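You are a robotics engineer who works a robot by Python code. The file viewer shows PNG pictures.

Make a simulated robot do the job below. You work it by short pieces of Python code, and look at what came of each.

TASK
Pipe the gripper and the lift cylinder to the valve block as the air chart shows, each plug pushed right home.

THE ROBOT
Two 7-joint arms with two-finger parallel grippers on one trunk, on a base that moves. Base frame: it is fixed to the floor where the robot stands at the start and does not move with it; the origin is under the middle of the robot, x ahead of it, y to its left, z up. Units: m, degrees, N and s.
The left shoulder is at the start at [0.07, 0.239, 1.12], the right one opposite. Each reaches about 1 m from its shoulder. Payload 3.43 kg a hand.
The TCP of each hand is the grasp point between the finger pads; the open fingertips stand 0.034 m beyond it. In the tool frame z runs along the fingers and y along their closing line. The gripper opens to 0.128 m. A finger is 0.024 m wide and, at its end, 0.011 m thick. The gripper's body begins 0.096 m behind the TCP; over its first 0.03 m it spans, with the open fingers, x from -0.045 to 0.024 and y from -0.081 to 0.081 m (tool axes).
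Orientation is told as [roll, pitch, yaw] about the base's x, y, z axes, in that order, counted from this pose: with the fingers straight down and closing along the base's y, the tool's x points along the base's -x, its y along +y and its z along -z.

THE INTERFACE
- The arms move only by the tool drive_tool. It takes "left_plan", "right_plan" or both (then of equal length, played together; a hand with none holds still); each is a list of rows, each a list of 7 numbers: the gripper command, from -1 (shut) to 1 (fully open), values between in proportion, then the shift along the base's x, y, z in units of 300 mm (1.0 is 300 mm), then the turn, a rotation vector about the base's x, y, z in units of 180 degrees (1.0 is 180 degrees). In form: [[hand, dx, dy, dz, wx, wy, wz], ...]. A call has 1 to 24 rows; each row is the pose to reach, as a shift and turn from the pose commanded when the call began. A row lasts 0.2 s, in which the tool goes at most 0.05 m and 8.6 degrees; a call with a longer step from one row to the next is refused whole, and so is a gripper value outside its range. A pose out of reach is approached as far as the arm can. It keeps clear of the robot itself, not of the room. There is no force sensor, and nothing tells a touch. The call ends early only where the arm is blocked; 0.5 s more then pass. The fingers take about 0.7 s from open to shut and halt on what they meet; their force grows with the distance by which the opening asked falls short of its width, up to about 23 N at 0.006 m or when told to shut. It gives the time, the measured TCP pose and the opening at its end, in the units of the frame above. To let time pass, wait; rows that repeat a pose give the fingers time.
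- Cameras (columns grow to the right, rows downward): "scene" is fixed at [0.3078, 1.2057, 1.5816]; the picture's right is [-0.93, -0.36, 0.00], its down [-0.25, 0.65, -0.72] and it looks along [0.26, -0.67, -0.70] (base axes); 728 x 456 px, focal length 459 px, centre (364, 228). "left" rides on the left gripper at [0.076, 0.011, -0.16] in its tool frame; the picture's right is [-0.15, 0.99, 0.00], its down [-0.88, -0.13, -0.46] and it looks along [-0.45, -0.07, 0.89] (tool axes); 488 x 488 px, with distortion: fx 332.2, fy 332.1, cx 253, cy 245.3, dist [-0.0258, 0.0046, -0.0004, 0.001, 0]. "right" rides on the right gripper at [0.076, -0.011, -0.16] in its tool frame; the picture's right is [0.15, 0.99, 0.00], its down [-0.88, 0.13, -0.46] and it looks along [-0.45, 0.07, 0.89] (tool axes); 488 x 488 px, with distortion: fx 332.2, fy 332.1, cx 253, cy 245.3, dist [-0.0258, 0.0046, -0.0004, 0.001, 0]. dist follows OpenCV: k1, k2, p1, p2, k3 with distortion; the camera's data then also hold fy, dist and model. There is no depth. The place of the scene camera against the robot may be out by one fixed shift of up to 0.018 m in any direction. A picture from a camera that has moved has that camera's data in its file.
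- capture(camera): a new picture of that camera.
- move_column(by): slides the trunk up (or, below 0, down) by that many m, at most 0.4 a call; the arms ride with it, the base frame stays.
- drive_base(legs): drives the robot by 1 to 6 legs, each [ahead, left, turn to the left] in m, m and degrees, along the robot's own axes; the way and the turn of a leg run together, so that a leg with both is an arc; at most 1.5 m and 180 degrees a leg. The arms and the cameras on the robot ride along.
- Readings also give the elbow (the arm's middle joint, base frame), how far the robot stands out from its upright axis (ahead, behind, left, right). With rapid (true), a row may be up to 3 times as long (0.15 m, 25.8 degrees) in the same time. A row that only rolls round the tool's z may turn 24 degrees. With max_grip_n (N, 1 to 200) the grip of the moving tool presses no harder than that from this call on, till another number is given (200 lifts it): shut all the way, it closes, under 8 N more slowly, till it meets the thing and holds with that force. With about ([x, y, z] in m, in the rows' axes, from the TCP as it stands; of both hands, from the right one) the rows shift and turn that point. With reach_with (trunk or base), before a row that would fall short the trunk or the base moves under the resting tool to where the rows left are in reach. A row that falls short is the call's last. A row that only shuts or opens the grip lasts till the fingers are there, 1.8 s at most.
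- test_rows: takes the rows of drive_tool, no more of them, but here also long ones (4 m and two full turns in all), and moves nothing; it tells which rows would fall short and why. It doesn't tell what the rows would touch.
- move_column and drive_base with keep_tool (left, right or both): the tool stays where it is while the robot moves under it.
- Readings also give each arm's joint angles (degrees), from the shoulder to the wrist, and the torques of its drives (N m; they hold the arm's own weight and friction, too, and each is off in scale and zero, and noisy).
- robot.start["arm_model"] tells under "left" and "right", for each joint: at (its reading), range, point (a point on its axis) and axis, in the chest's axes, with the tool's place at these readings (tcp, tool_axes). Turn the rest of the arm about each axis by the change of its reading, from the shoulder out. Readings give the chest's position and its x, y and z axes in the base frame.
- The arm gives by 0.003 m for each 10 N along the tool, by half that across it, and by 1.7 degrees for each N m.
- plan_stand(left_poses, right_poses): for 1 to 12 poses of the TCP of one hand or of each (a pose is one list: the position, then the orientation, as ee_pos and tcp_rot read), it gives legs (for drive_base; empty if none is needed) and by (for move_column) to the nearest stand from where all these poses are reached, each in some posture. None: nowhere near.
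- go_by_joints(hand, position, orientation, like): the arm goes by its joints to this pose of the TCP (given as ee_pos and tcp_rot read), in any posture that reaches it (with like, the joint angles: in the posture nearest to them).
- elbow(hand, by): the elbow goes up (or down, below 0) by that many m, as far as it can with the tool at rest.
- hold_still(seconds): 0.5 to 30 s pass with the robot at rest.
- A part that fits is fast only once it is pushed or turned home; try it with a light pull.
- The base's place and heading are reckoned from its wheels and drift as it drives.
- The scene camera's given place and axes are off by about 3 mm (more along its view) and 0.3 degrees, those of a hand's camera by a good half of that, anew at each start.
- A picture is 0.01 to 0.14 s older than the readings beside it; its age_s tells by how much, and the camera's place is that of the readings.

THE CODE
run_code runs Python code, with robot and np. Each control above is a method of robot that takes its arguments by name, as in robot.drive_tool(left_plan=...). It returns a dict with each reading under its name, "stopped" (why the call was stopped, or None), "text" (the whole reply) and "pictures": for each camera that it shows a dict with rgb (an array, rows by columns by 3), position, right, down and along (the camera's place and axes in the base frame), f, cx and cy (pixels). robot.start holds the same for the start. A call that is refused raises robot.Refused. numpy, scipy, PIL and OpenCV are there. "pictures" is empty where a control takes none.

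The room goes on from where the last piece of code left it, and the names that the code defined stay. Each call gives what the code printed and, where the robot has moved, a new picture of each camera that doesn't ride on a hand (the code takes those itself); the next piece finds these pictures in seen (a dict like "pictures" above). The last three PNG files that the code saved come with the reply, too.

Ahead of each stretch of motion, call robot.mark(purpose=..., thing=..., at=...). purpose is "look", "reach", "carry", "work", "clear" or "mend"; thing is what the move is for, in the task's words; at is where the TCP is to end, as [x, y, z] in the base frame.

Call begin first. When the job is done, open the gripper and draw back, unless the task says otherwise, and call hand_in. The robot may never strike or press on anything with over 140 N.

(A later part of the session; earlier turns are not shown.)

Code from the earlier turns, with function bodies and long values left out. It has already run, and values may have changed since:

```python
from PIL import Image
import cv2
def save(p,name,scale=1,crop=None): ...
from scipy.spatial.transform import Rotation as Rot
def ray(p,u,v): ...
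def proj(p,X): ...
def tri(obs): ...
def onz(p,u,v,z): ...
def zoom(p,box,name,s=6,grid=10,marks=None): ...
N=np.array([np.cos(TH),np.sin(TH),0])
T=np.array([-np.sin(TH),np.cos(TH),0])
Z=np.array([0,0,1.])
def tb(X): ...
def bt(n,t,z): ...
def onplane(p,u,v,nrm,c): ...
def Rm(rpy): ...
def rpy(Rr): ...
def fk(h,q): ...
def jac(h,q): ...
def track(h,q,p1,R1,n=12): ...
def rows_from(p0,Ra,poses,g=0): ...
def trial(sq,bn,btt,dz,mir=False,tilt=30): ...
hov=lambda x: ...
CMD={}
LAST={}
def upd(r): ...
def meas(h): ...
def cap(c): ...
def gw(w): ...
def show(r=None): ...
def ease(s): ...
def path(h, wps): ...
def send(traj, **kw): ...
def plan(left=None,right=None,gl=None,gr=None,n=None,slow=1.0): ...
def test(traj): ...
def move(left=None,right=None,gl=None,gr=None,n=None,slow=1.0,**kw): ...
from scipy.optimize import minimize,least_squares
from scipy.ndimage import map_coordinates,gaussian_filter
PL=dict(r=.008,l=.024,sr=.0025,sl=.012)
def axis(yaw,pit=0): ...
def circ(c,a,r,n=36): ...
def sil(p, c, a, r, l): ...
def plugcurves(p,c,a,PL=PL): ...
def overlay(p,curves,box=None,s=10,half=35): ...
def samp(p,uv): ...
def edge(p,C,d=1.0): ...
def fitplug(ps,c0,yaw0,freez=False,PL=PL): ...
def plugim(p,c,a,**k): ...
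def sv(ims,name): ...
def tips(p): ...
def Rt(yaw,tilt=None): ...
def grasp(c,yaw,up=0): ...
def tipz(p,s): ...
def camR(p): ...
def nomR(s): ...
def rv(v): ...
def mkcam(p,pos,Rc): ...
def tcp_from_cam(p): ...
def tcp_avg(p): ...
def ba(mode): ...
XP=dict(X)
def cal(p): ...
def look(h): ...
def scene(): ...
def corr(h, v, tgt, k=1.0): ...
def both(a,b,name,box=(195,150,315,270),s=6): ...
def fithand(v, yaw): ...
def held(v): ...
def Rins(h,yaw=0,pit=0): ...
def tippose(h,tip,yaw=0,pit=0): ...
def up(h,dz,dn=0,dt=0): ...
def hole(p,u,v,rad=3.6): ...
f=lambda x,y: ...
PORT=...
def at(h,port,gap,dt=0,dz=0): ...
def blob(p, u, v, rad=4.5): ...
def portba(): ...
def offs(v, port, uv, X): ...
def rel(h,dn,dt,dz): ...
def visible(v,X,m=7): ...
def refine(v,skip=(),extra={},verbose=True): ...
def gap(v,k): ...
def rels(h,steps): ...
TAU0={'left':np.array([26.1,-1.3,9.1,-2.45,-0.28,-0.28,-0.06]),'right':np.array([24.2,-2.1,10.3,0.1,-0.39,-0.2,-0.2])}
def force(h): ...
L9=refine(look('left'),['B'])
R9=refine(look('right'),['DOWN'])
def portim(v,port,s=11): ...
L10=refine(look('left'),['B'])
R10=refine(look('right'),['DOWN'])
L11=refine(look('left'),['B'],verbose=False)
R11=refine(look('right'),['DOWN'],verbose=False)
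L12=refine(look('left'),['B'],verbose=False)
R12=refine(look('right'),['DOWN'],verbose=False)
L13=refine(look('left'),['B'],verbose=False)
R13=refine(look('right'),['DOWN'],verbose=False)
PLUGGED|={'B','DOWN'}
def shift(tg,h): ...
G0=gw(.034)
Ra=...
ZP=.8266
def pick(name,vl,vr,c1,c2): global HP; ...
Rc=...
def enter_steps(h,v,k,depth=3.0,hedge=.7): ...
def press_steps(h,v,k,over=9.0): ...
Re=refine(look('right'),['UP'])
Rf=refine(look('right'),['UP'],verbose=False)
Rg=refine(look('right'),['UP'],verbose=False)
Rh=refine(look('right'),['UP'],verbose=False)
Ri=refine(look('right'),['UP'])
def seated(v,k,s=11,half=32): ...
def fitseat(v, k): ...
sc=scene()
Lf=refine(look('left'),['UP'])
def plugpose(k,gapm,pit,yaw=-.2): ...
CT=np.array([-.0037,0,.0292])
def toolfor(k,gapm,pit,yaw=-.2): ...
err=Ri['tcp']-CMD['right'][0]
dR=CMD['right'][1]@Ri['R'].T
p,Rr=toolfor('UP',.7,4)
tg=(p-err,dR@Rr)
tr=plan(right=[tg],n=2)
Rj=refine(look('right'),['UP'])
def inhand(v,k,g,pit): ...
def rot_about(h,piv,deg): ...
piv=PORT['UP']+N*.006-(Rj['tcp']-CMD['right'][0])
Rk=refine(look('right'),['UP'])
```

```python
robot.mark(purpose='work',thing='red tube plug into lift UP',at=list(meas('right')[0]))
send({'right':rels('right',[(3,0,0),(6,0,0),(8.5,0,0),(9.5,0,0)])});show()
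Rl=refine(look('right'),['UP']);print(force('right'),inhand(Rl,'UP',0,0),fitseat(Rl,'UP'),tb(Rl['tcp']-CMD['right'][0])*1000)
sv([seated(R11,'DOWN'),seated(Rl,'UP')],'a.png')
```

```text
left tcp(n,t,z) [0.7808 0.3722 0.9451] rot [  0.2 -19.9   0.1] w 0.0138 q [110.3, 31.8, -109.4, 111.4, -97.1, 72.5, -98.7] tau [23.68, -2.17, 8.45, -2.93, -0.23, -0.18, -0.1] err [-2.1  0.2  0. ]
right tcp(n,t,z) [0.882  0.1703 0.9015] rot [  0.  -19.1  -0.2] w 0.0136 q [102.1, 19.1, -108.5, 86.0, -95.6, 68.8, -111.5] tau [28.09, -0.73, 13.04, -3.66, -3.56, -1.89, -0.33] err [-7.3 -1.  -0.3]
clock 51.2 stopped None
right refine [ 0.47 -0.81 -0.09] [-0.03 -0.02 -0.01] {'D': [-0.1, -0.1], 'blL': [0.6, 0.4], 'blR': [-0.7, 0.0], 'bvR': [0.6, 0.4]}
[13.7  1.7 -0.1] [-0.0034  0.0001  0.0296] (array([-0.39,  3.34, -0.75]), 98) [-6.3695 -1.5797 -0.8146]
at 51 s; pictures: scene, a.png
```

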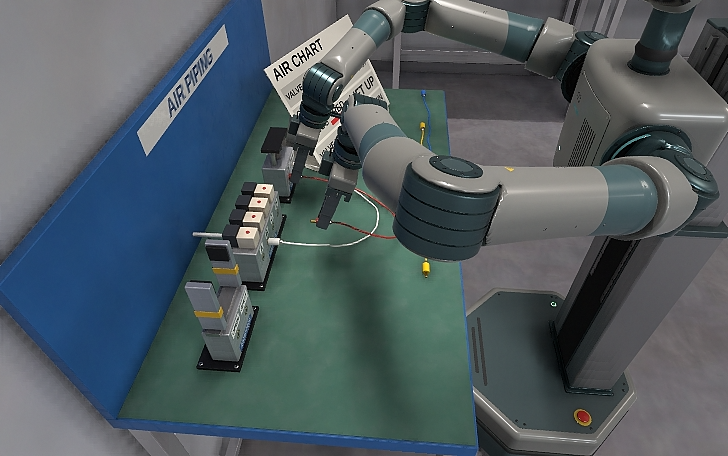

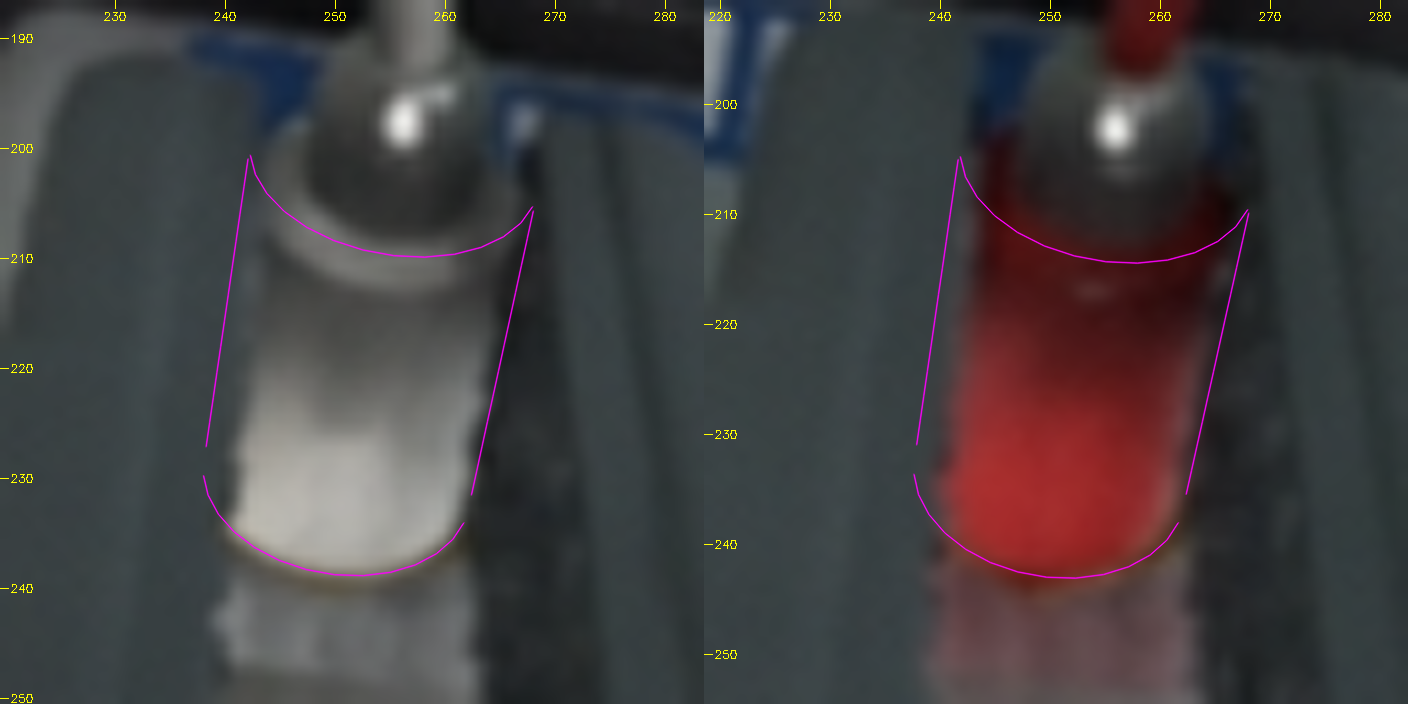

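```python
def ballpx(v):
    g=v['rgb'].astype(float).min(2)[190:215,240:264];g=gaussian_filter(g,.7);j,i=np.unravel_index(g.argmax(),g.shape)
    w=np.clip(g[j-2:j+3,i-2:i+3]-g[j,i]*.6,0,None);ys,xs=np.mgrid[-2:3,-2:3]
    return np.array([240+i+(w*xs).sum()/w.sum(),190+j+(w*ys).sum()/w.sum()])
def seatval(v,k):
    # px from the ball's glint to where a seated plug's rear rim would be; 12.1 for the white plugs
    return round(float(proj(v,PORT[k]-N*.024+Z*.008)[1]-ballpx(v)[1]),2)
print('white R',[seatval(v,'DOWN') for v in(R9,R10,R11,R12,R13)],'white L',[seatval(v,'B') for v in(L9,L10,L11,L12,L13)],'red',[seatval(v,'UP') for v in(Re,Rf,Rg,Rh,Ri,Rj,Rk,Rl)])
send({'right':rels('right',[(2,0,0)])})
Rm_=refine(look('right'),['UP'],verbose=False);e0=tb(Rm_['tcp']-CMD['right'][0])*1000;print(force('right'),seatval(Rm_,'UP'),e0)
d=e0[0]-6.5
robot.mark(purpose='work',thing='light pull on the red plug in lift UP',at=list(meas('right')[0]))
send({'right':rels('right',[(d*.4,0,0),(d*.8,0,0),(d,0,0)])});show()
Rn=refine(look('right'),['UP'],verbose=False);print(force('right'),seatval(Rn,'UP'),tb(Rn['tcp']-CMD['right'][0])*1000)
sv([seated(Rm_,'UP'),seated(Rn,'UP')],'a.png')
```

```text
white R [17.4, 12.43, 12.22, 13.18, 13.46] white L [17.81, 12.82, 12.72, 13.81, 14.46] red [13.27, 13.59, 14.9, 15.61, 16.52, 16.95, 14.41, 12.15]
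[17.3  2.2  0.6] 12.97 [-7.5917 -1.9291 -0.9517]
left tcp(n,t,z) [0.7831 0.3735 0.9432] rot [  0.2 -19.7   0.2] w 0.0138 q [110.4, 31.9, -109.4, 111.6, -97.1, 72.5, -98.5] tau [24.37, -0.71, 9.06, -2.3, -0.35, -0.02, 0.02] err [ 0.2  1.5 -1.9]
right tcp(n,t,z) [0.8823 0.168  0.9004] rot [  0.3 -20.5  -0.2] w 0.0138 q [102.5, 19.9, -108.8, 88.6, -97.9, 68.1, -108.9] tau [23.12, -2.48, 11.21, 2.99, 1.5, 0.13, -0.23] err [ 5.2 -3.3 -1.4]
clock 52.5 stopped None
[-8.3  0.7 -0.4] 14.53 [ 5.9252 -2.0224 -2.1629]
at 53 s; pictures: scene, a.png
```

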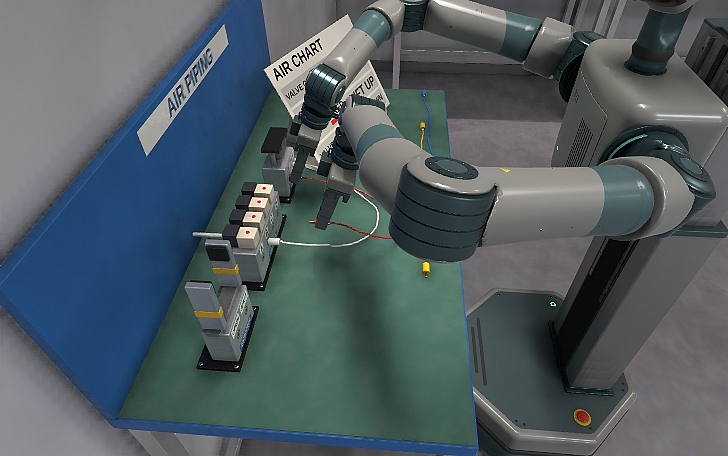

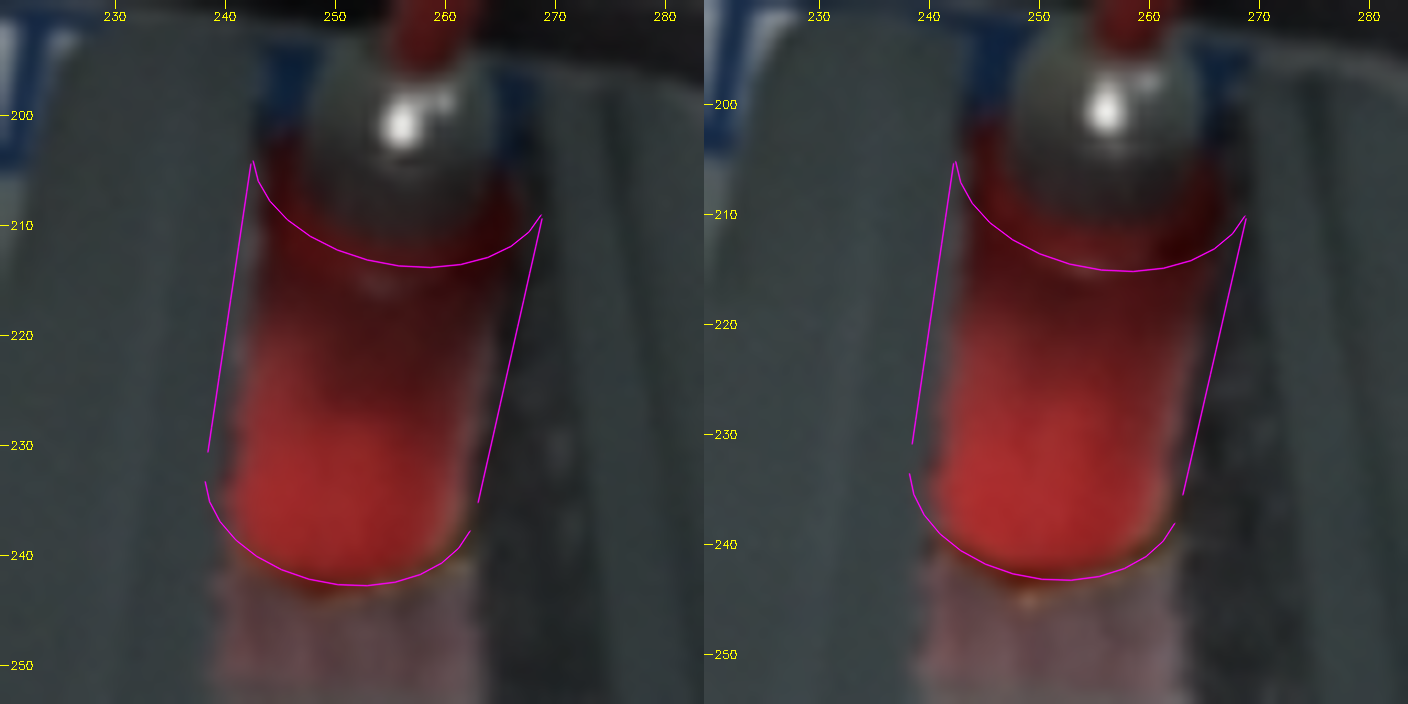

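```python
robot.mark(purpose='clear',thing='red plug in lift UP',at=list(up('right',.06,-.025)[0]))
send({'right':[(G0,*CMD['right'])]});show()
Ro=refine(look('right'),['UP']);print(seatval(Ro,'UP'),fitseat(Ro,'UP'))
sv([seated(Ri,'UP'),seated(Ro,'UP')],'a.png')
Lg=refine(look('left'),['UP'])
Image.fromarray(np.hstack([Lg['rgb'],Ro['rgb']])).resize((1464,732),Image.LANCZOS).save('c.png')
```

```text
left tcp(n,t,z) [0.7824 0.374  0.9439] rot [  0.2 -19.7   0. ] w 0.0138 q [110.3, 31.9, -109.4, 111.5, -97.1, 72.5, -98.6] tau [24.11, -2.05, 8.48, -2.51, -0.19, -0.08, 0.0] err [-0.5  2.  -1.2]
right tcp(n,t,z) [0.8785 0.1705 0.8993] rot [  0.2 -20.1  -0.2] w 0.0337 q [102.4, 19.8, -108.7, 88.5, -97.3, 68.4, -109.0] tau [25.19, -2.14, 11.16, 0.29, -0.31, 0.0, -0.37] err [ 1.3 -0.8 -2.5]
clock 53.3 stopped None
right refine [ 0.2  -0.56 -0.22] [-0.02 -0.01 -0.  ] {'D': [-0.0, -0.0], 'blR': [-0.2, 0.1], 'bvR': [0.6, 0.1]}
15.03 (array([ 1.39,  1.91, -0.7 ]), 151)
left refine [-0.11 -0.08  0.48] [-0.08 -0.04  0.04] {'A': [0.1, -0.1], 'bgR': [-0.2, -0.1], 'blL': [-0.1, 0.9], 'bvL': [0.1, 0.2], 'bvR': [-0.7, 0.7]}
at 53 s; pictures: scene, a.png, c.png
```

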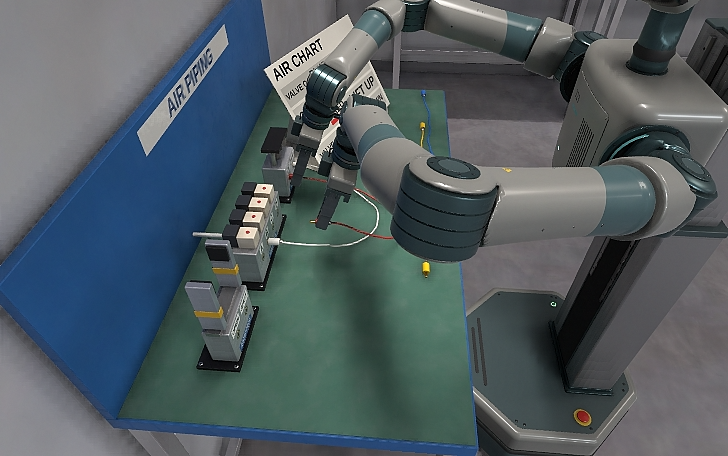

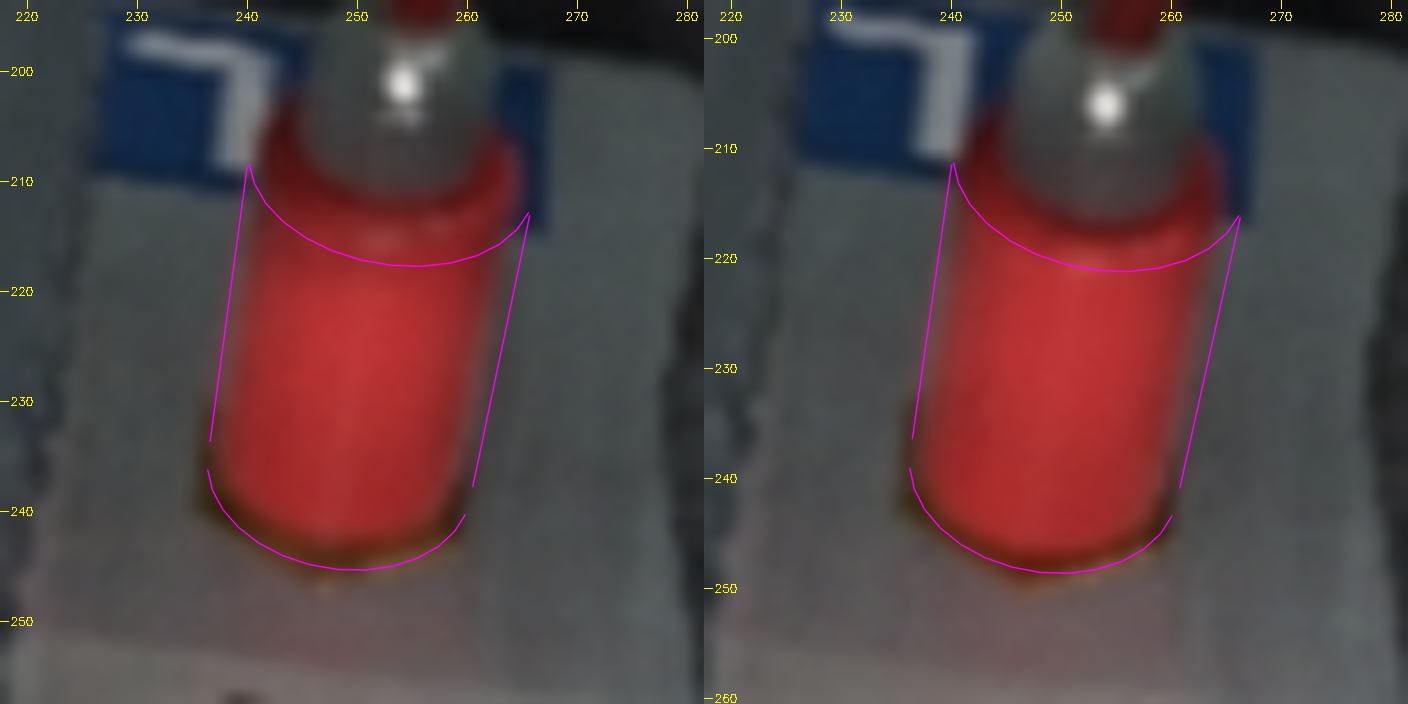

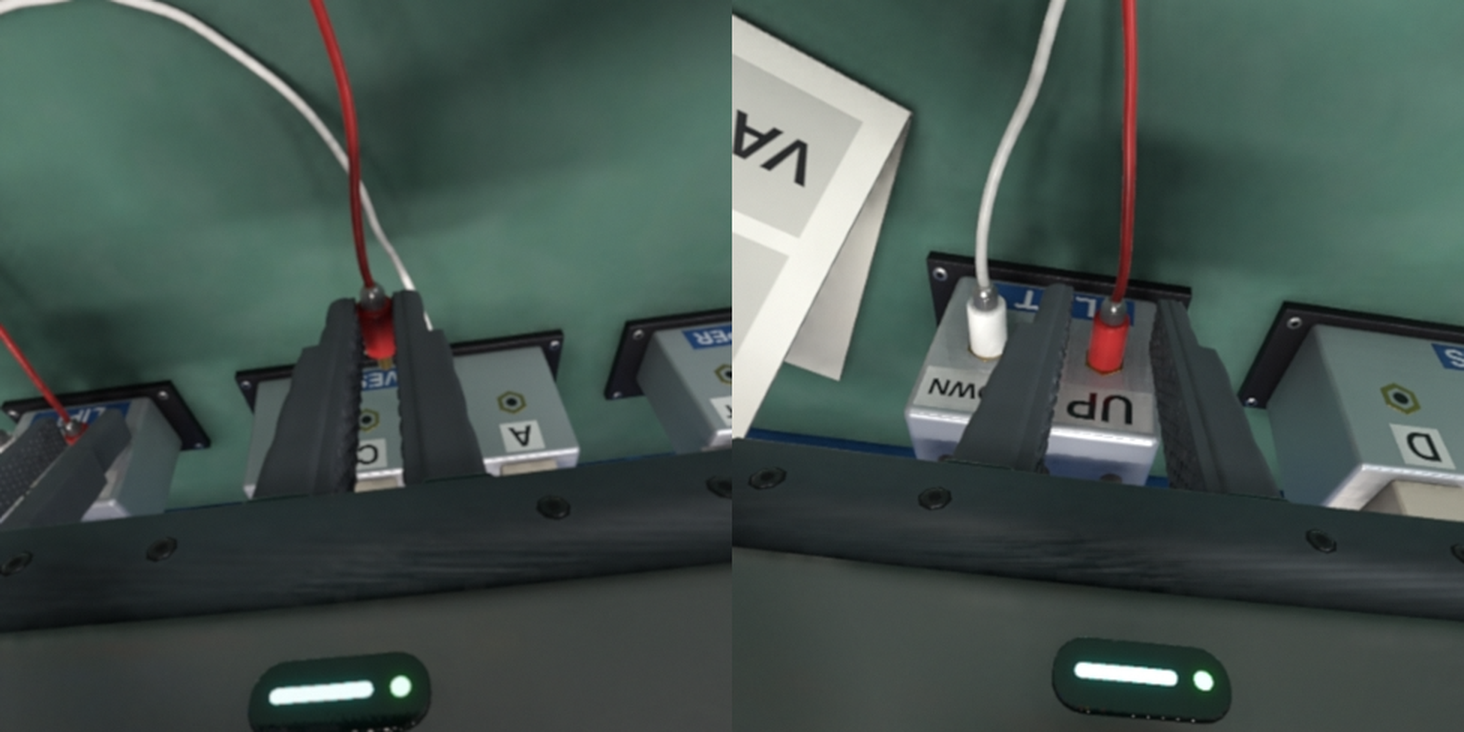

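```python
print(fitseat(Ro,'DOWN'),fitseat(Rc,'DOWN'),fitseat(R11,'DOWN'),fitseat(R13,'DOWN'))
def avgview(h,n=6):
    vs=[cap(h) for i in range(n)];v=cal(vs[0]);v['rgb']=np.mean([x['rgb'] for x in vs],0).round().astype(np.uint8);v.pop('lab',None);return v
Rp=refine(avgview('right'),['UP'])
def rect(v,k,s=14,gam=.6):
    # picture laid flat on the horizontal plane through the plug's top line; 1 mm = s px
    ts=np.arange(-16,16,1/s);ns=np.arange(-48,12,1/s);tt,nn=np.meshgrid(ts,ns)
    X=PORT[k]+Z*.008+(tt[...,None]*T+nn[...,None]*N)*1e-3
    uv=proj(v,X.reshape(-1,3)).reshape(*tt.shape,2).astype(np.float32)
    im=cv2.remap(v['rgb'],uv[...,0],uv[...,1],cv2.INTER_CUBIC);im=(255*(im/255.)**gam).astype(np.uint8).copy()
    for n_ in(0,-24): y=int((n_+48)*s);cv2.line(im,(0,y),(60,y),(255,0,255),1);cv2.line(im,(im.shape[1]-60,y),(im.shape[1],y),(255,0,255),1);cv2.line(im,(16*s-8,y),(16*s+8,y),(255,0,255),1)
    return im
sv([rect(Rp,'DOWN'),rect(Rp,'UP'),rect(Ri,'UP')],'a.png')
sv([rect(R11,'DOWN'),rect(R13,'DOWN'),rect(Rl,'UP'),rect(Rn,'UP')],'b.png')
```

```text
(array([-0.33,  3.34,  1.13]), 400) (array([0.53, 1.27, 0.79]), 394) (array([-0.49,  3.19,  1.23]), 201) (array([-0.49,  5.06,  1.25]), 211)
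right refine [ 0.2  -0.56 -0.22] [-0.02 -0.01 -0.  ] {'D': [-0.0, -0.0], 'blR': [-0.2, 0.1], 'bvR': [0.6, 0.2]}
at 53 s; pictures: a.png, b.png
```

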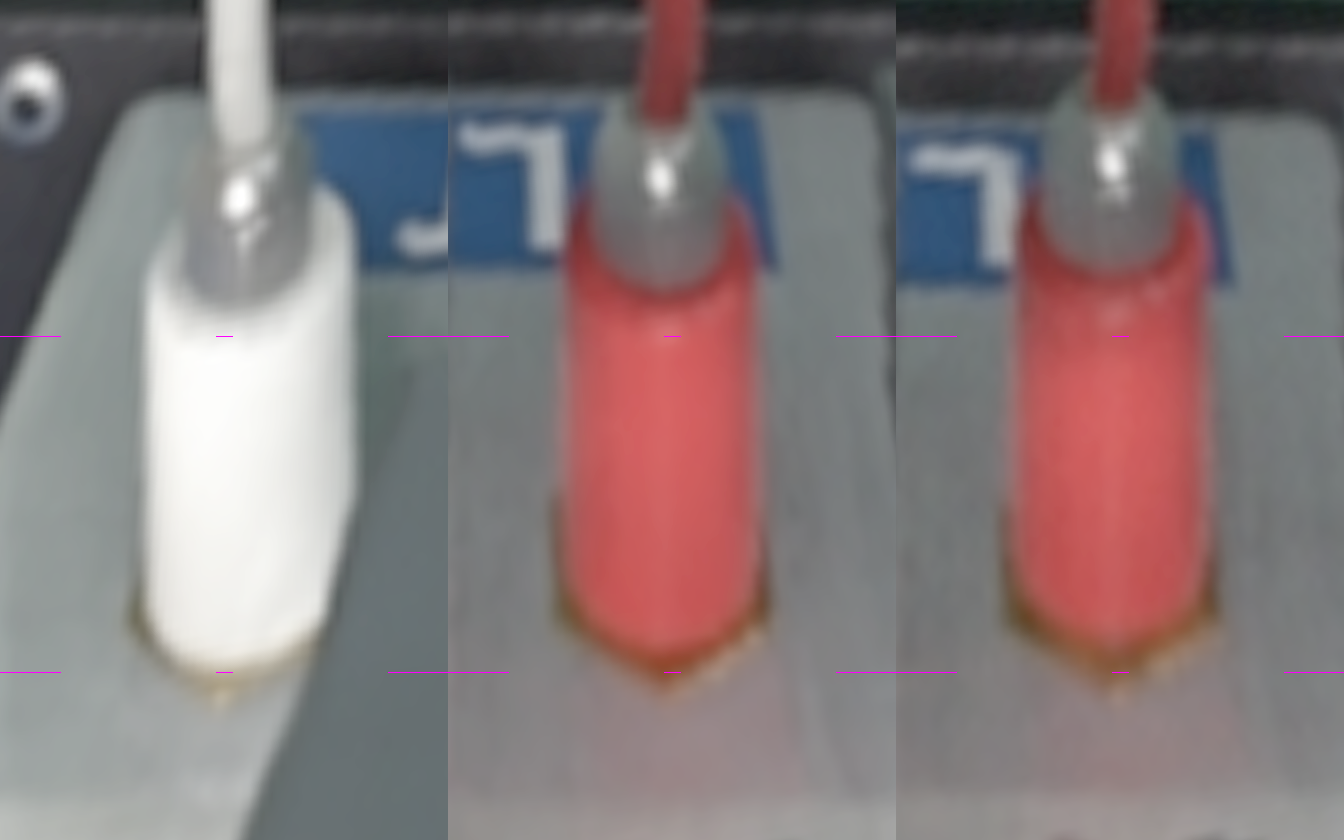

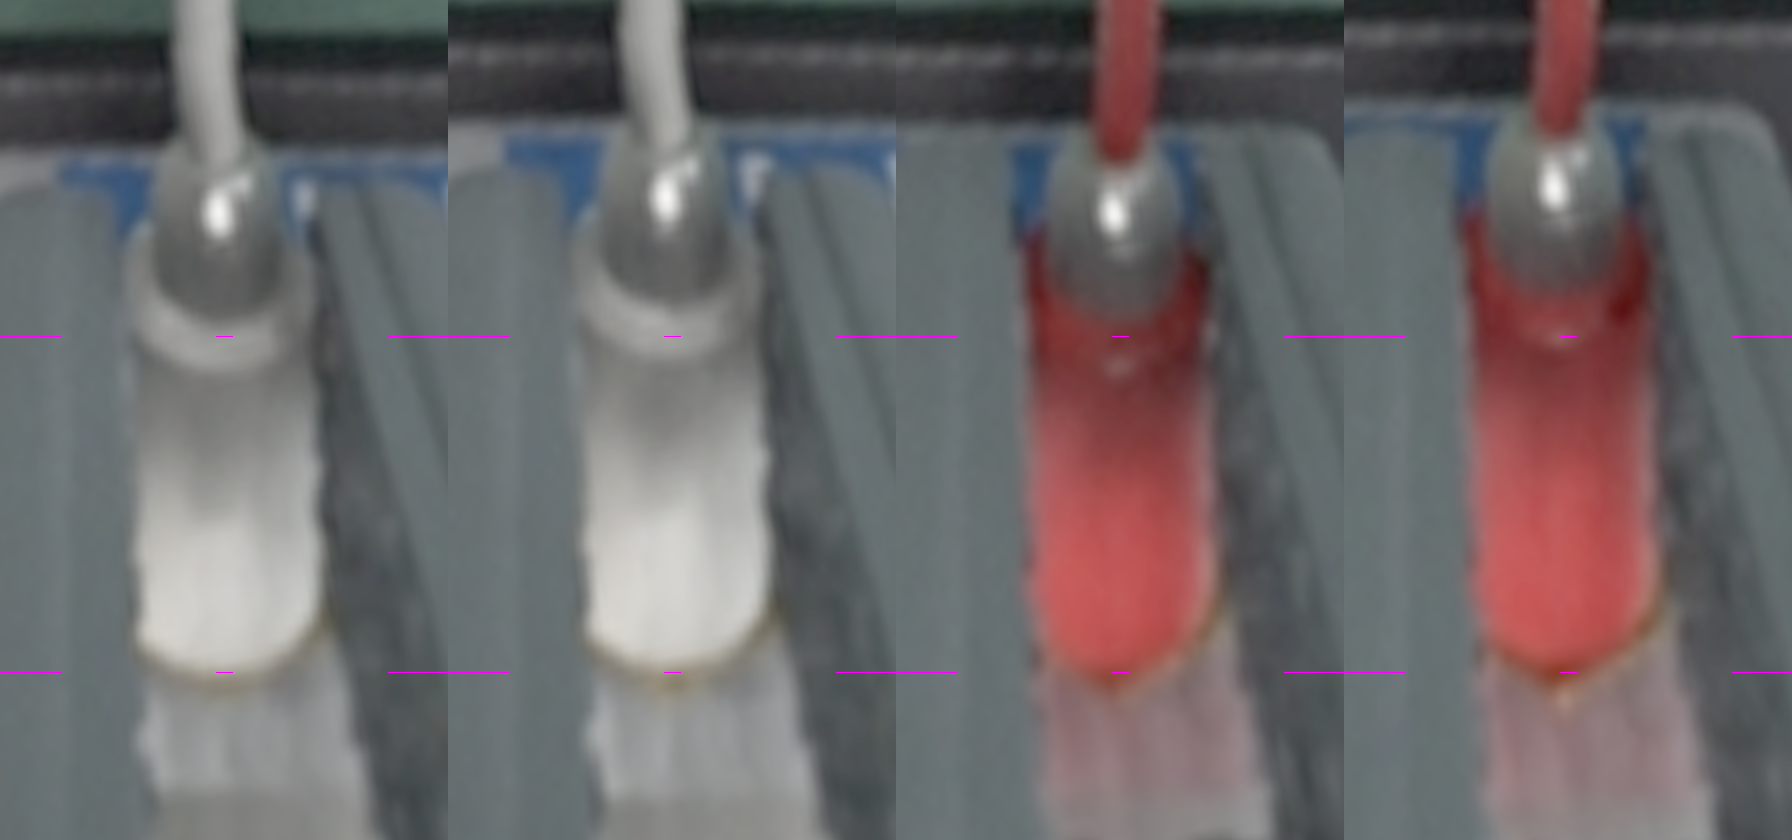

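```python
PLUGGED|={'UP'}
def fitplug2(v,c0,yaw0):
    best=None
    for dn in(-.002,0,.002):
        for dt in(-.002,.002):
            c,y,e=fitplug([v],bt(tb(c0)[0]+dn,tb(c0)[1]+dt,ZP),yaw0)
            if best is None or e>best[2]: best=(c,y,e)
    return best
cy2,yy2,e=fitplug2(Ra,XP['yel2'],-90);print(tb(cy2),yy2,e)
BIAS={'left':bt(0,.0002,-.0004),'right':bt(.0012,-.0018,-.0015)}
gr_=shift(grasp(cy2,-90,.03),'right')
wr=[up('right',.06,-.03),(gr_[0]+bt(.03,.04,.05),Rt(-78)),gr_]
wl=[at('left','D',.05,.02,.022),at('left','D',.018,0,.003),at('left','D',.0045)]
tr=plan(left=wl,right=wr);t_=test(tr);print(t_,len(tr['left']))
print([np.round(tb(a[1]-b[1])[:2],2).tolist() for a,b in zip(tr['left'],tr['right'])])
if 'every row' in t_:
    robot.mark(purpose='carry',thing='red tube, plug to valve D',at=list(wl[-1][0]))
    send(tr);show()
    Lh=refine(look('left'),['D']);print(gap(Lh,'D'))
    sc=scene()
    sv([portim(Lh,'D'),cv2.resize(zoom(sc,(280,150,320,190),None,17),(880,880))],'a.png')
    save(Lh,'l.png',2.5,(0,60,488,380))
```

```text
[ 0.5667 -0.1664  0.8266] -90.47596980350134 289.987901004495
every row is in reach 16
[[-0.08, 0.2], [-0.07, 0.19], [-0.05, 0.2], [-0.02, 0.21], [0.0, 0.23], [0.03, 0.25], [0.07, 0.28], [0.1, 0.3], [0.13, 0.32], [0.17, 0.35], [0.2, 0.37], [0.23, 0.39], [0.25, 0.41], [0.27, 0.43], [0.29, 0.45], [0.3, 0.46]]
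left tcp(n,t,z) [0.8664 0.3043 0.9039] rot [  0.2 -19.7   0. ] w 0.0138 q [103.1, 19.8, -108.7, 90.7, -97.3, 69.6, -106.0] tau [27.72, 0.63, 8.98, -2.53, -0.25, -0.2, -0.1] err [-0.1 -1.  -0.7]
right tcp(n,t,z) [ 0.5671 -0.1503  0.8863] rot [ -0.2 -19.7 -90.3] w 0.0337 q [114.9, 62.9, -122.2, 136.5, -96.0, 94.0, -19.2] tau [13.17, -6.99, 9.25, 1.6, -0.15, 0.16, -0.2] err [ 1.7  0.3 -1.4]
clock 57.8 stopped None
left refine [ 0.22  0.66 -0.1 ] [-0.07 -0.03  0.05] {'C': [0.1, -0.0], 'A': [-0.0, -0.1], 'blL': [-0.2, 1.0]}
[5.0072 0.096  0.9196]
at 58 s; pictures: scene, a.png, l.png
```

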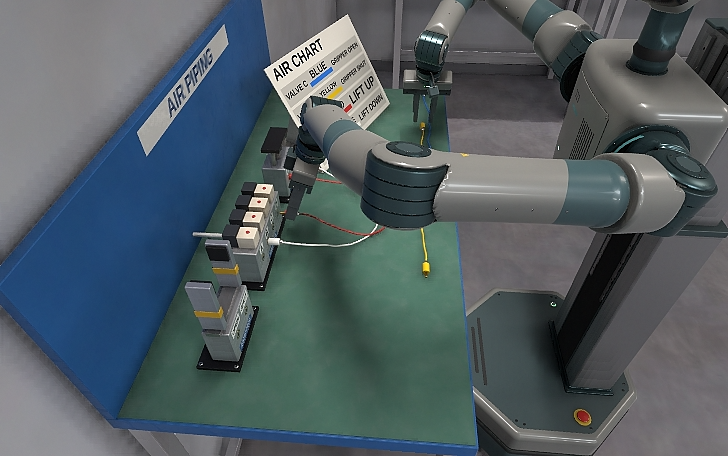

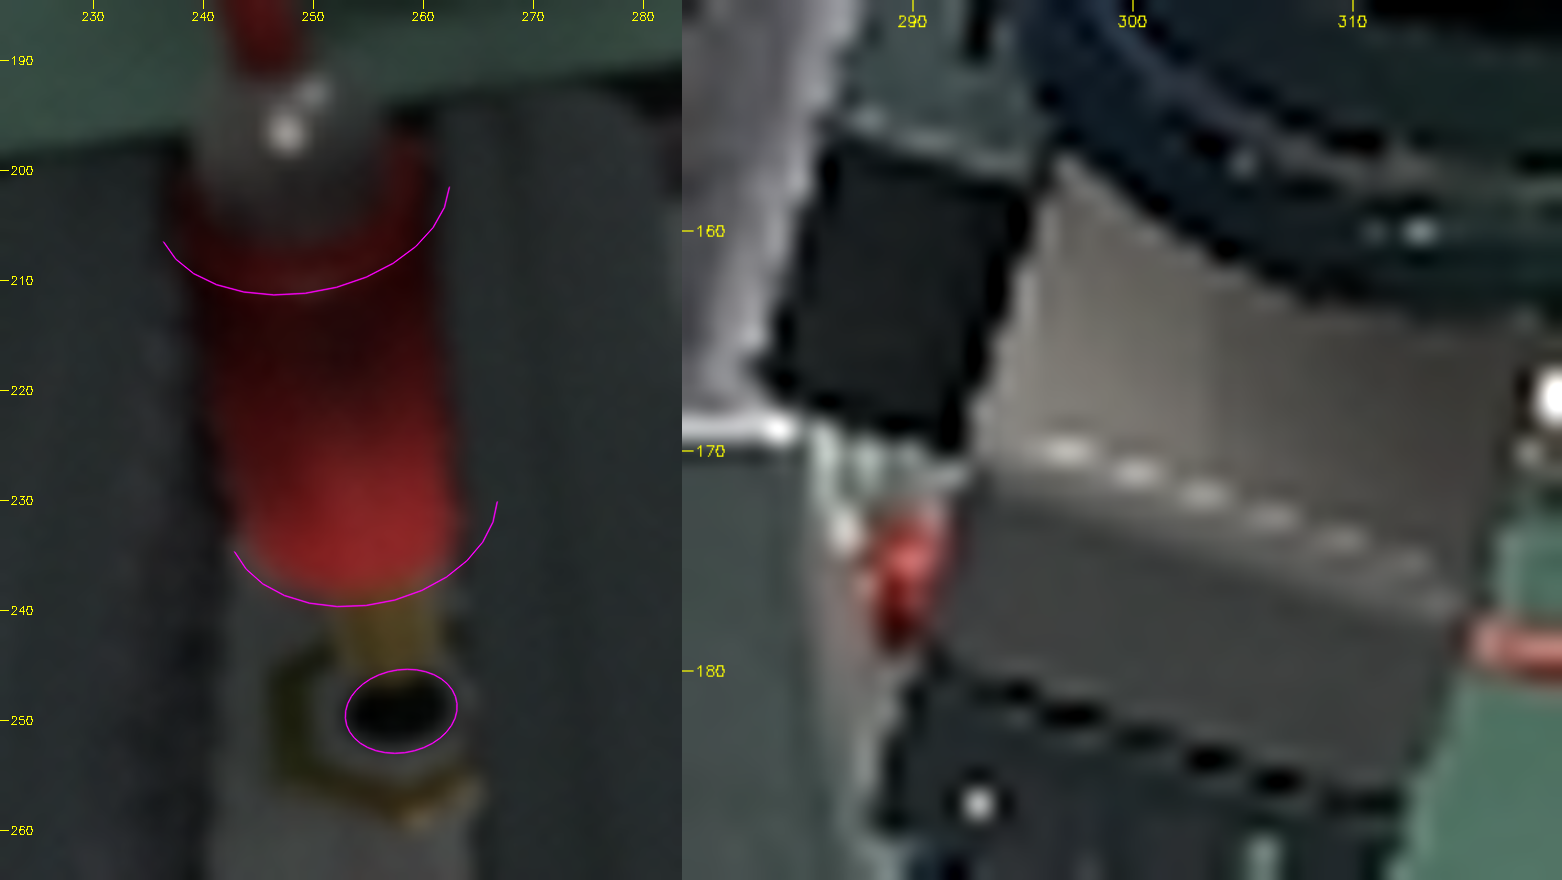

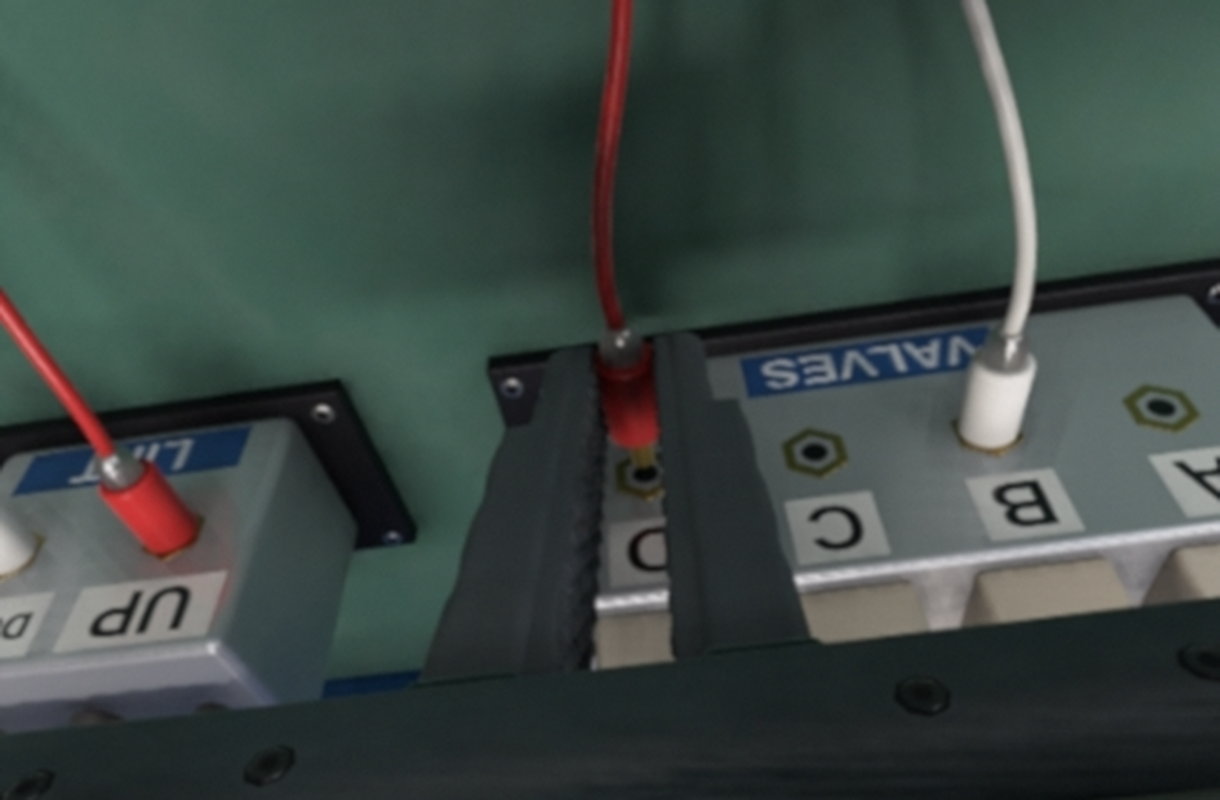

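```python
Lh2=refine(avgview('left'),['D'],verbose=False)
print(fitseat(Lh2,'UP'),fitseat(Lh2,'B'))
sv([seated(Lh2,'UP',12,30),seated(Lh2,'B',12,30)],'b.png')
TAU0['left']=np.array(LAST['left_joint torques'])
robot.mark(purpose='work',thing='red tube plug into valve D',at=list(rel('left',17,0,0)[0]))
send({'left':rels('left',enter_steps('left',Lh,'D',3.5))});show()
print(force('left'))
Li=refine(look('left'),['D']);print(gap(Li,'D'),tb(Li['tcp']-CMD['left'][0])*1000)
sv([portim(Li,'D')],'a.png')
```

```text
(array([-1.46,  6.65,  6.24]), 189) (array([ 1.14,  2.81, -0.36]), 358)
left gap [5.01 0.1  0.92] err [-0.42 -0.09 -1.21] cmd [ 8.21 -0.03  0.42]
left tcp(n,t,z) [0.8739 0.3053 0.9036] rot [  0.3 -19.6   0.1] w 0.0138 q [102.8, 19.3, -108.4, 88.6, -96.6, 69.7, -107.6] tau [28.8, -0.25, 9.63, -3.15, -0.74, -0.5, -0.14] err [-0.8  0.1 -1.4]
right tcp(n,t,z) [ 0.5671 -0.1502  0.8865] rot [ -0.2 -19.7 -90.3] w 0.0337 q [115.0, 62.9, -122.2, 136.5, -96.0, 94.0, -19.2] tau [13.54, -6.77, 9.1, 1.4, -0.23, 0.27, -0.3] err [ 1.6  0.5 -1.2]
clock 59.0 stopped None
[ 1.8 -0.7  0.9]
left refine [-0.77  0.35 -0.06] [-0.09 -0.03  0.06] {'C': [0.1, -0.1], 'A': [-0.0, -0.0], 'blL': [-0.2, 0.9], 'bvR': [-1.1, 0.5]}
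[-2.4999  0.1937  0.4932] [-0.9999 -0.2039 -1.0534]
at 59 s; pictures: scene, b.png, a.png
```

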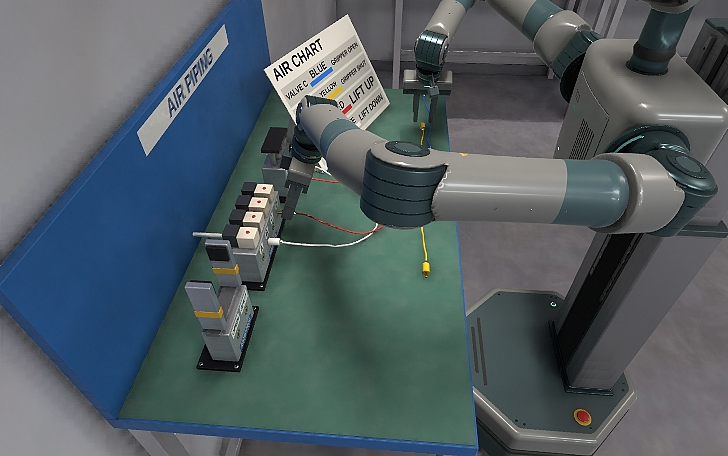

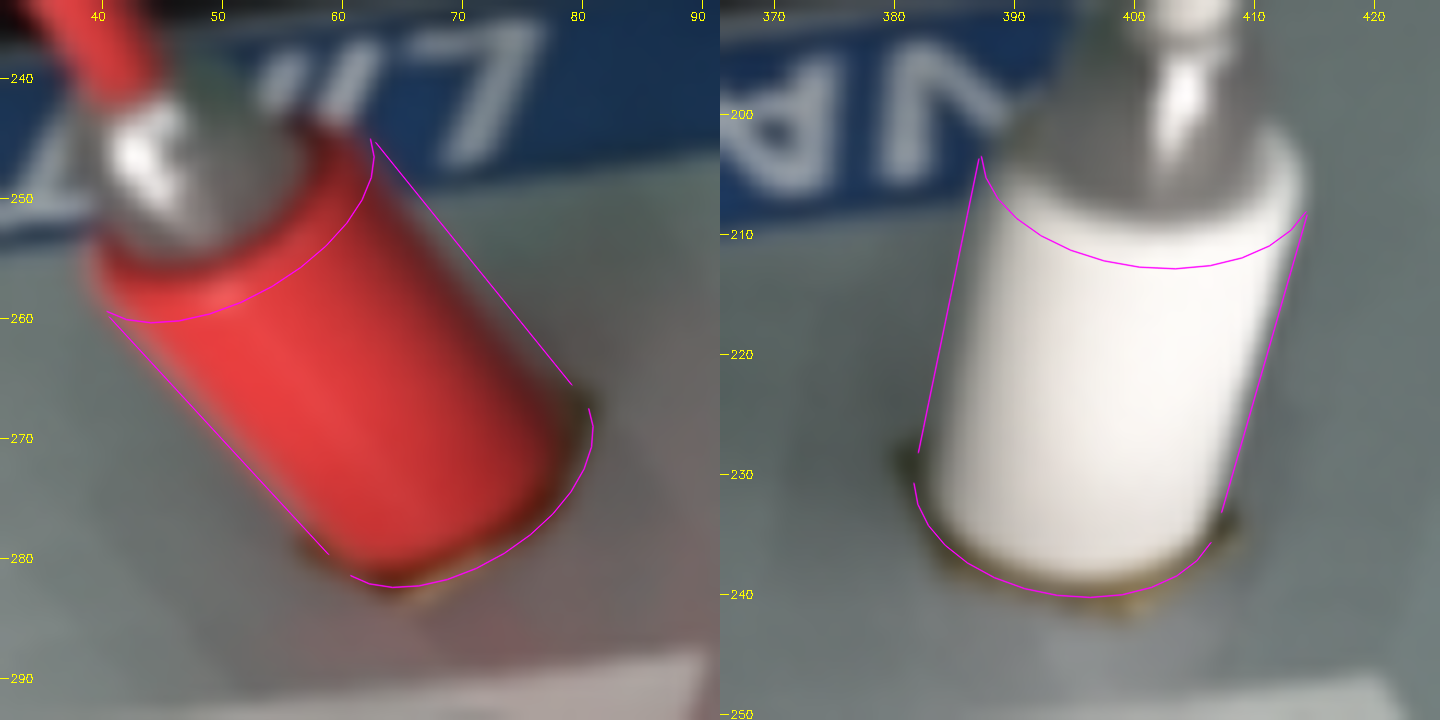

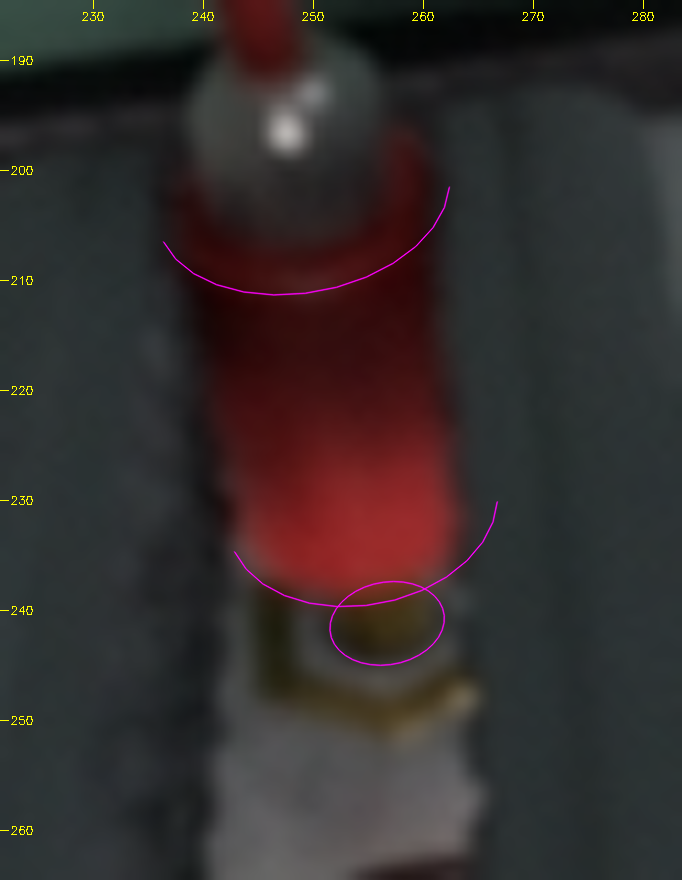

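```python
def avgscene(n=6):
    vs=[scene() for i in range(n)];v=vs[0];v['rgb']=np.mean([x['rgb'] for x in vs],0).round().astype(np.uint8);return v
sc=avgscene()
sv([zoom(sc,(255,225,305,265),None,14),overlay(sc,plugcurves(sc,PORT['B']-N*.012,N)[0],(255,225,305,265),14)],'a.png')
```

```text
at 59 s; pictures: a.png
```

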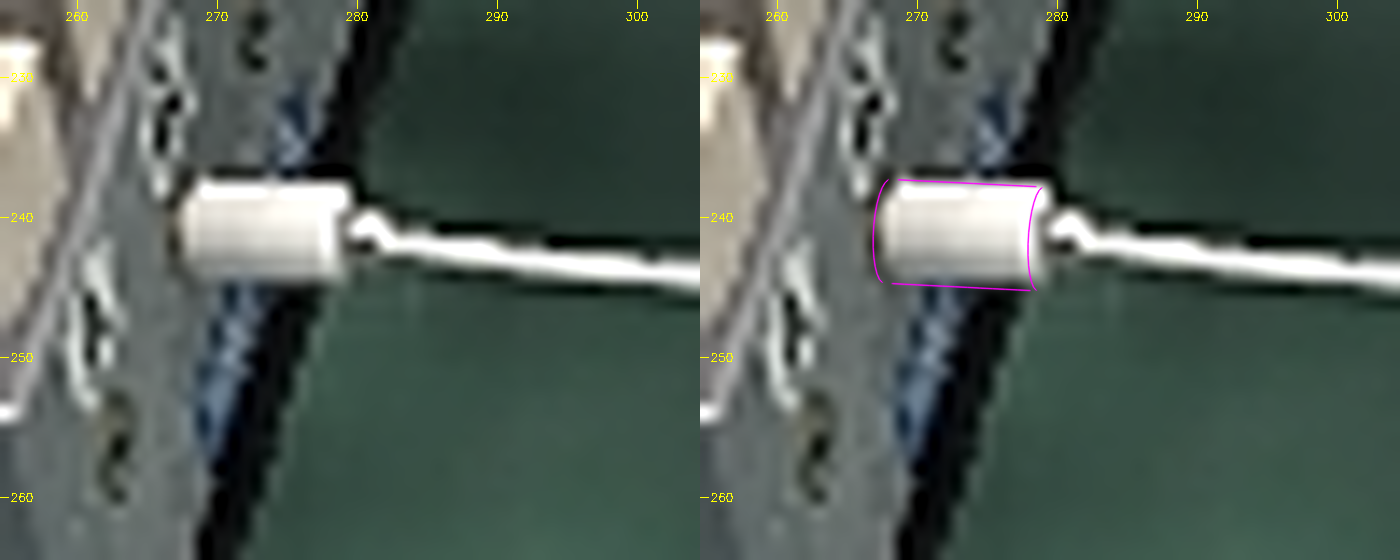

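```python
send({'left':rels('left',press_steps('left',Li,'D',8.3))});show()
print(force('left'))
Lj=refine(look('left'),['D']);print(gap(Lj,'D'),seatval(Lj,'D'),tb(Lj['tcp']-CMD['left'][0])*1000)
sv([rect(L11,'B'),rect(Lj,'D')],'a.png')
```

```text
left press 16.8
left tcp(n,t,z) [0.8849 0.3057 0.9034] rot [  0.5 -18.6   0. ] w 0.0138 q [102.5, 18.1, -108.8, 84.9, -94.7, 69.4, -110.7] tau [32.07, 1.2, 10.56, -7.81, -3.62, -1.94, -0.02] err [-6.5  0.5 -1.6]
right tcp(n,t,z) [ 0.5655 -0.1504  0.8857] rot [ -0.1 -19.7 -90.3] w 0.0337 q [114.7, 62.8, -122.3, 136.3, -96.2, 93.8, -19.2] tau [13.41, -6.88, 9.03, 0.81, -0.25, 0.24, -0.3] err [ 0.1  0.3 -2. ]
clock 60.4 stopped None
[15.1 -1.5  1.1]
left refine [-0.43 -0.26  0.7 ] [-0.08 -0.03  0.03] {'C': [0.1, -0.1], 'A': [-0.0, -0.0], 'blL': [-0.6, 0.7], 'bvR': [-1.0, 0.6]}
[-12.8194   0.1255   0.7964] 13.67 [-7.0329 -0.229  -0.8212]
at 60 s; pictures: scene, a.png
```

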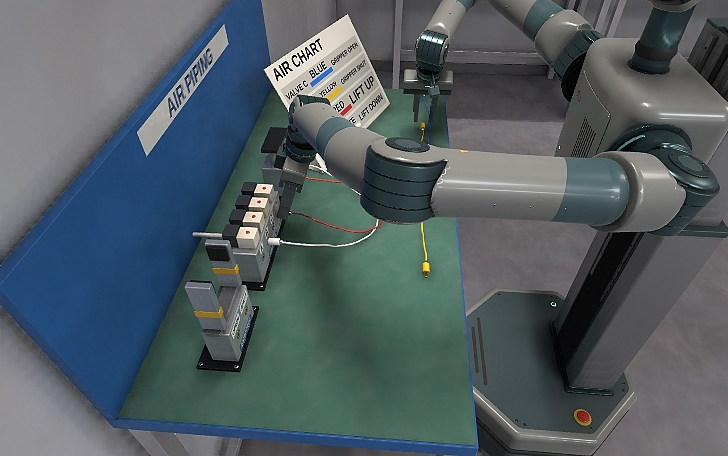

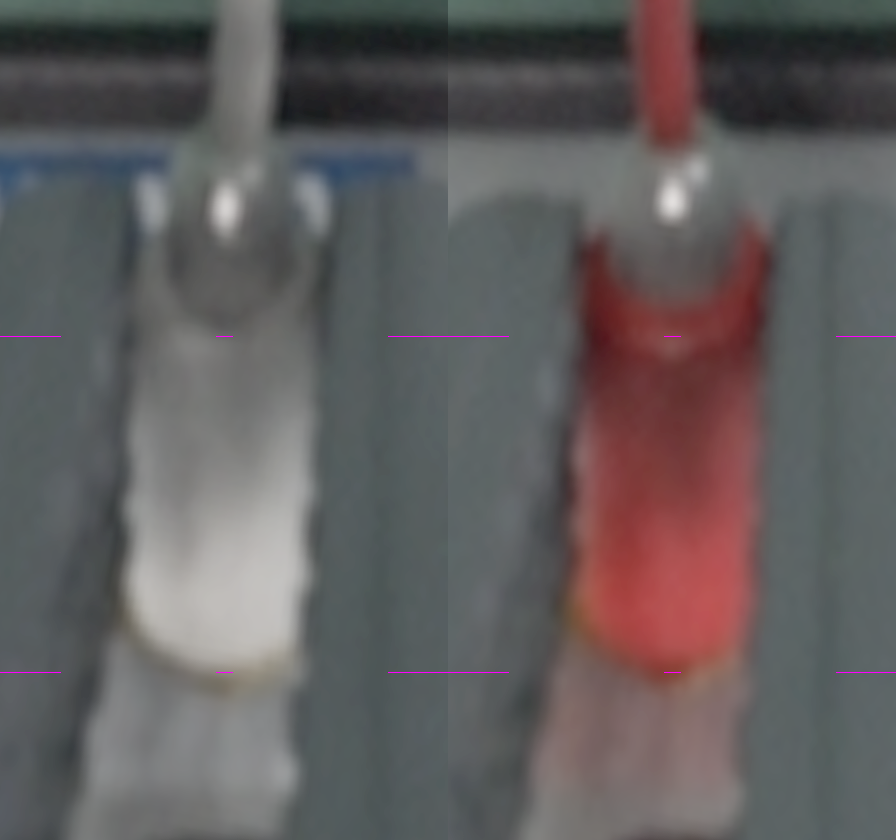

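```python
def finish(hk,extra,pullto):
    # last press, picture, light pull, picture
    send({h:rels(h,[(extra[h],0,.4)]) for h in hk})
    V={};st_={}
    for h,k in hk.items():
        v=refine(look(h),[k],verbose=False);e0=tb(v['tcp']-CMD[h][0])*1000;print(h,k,'press',force(h),'gap',np.round(gap(v,k),2),'seat',seatval(v,k),np.round(e0,1));V[h]=[v]
        d=e0[0]-pullto[h];st_[h]=rels(h,[(d*.4,0,0),(d*.8,0,0),(d,0,0)])
    robot.mark(purpose='work',thing='light pull on the plug in '+' and '.join(hk.values()),at=list(meas(list(hk)[0])[0]))
    send(st_)
    for h,k in hk.items():
        v=refine(look(h),[k],verbose=False);e0=tb(v['tcp']-CMD[h][0])*1000;print(h,k,'pull',force(h),'gap',np.round(gap(v,k),2),'seat',seatval(v,k),np.round(e0,1));V[h].append(v)
    sv([rect(v,hk[h],12) for h in hk for v in V[h]],'a.png');return V
V=finish({'left':'D'},{'left':1.5},{'left':5.3})
```

```text
left D press [17.8 -1.9  0.2] gap [-12.83   0.12   0.79] seat 13.57 [-8.4 -0.2 -1.1]
left D pull [-10.2  -0.3   2.8] gap [-11.97   0.09   0.44] seat 15.97 [ 3.5 -0.1 -1.9]
at 62 s; pictures: scene, a.png
```

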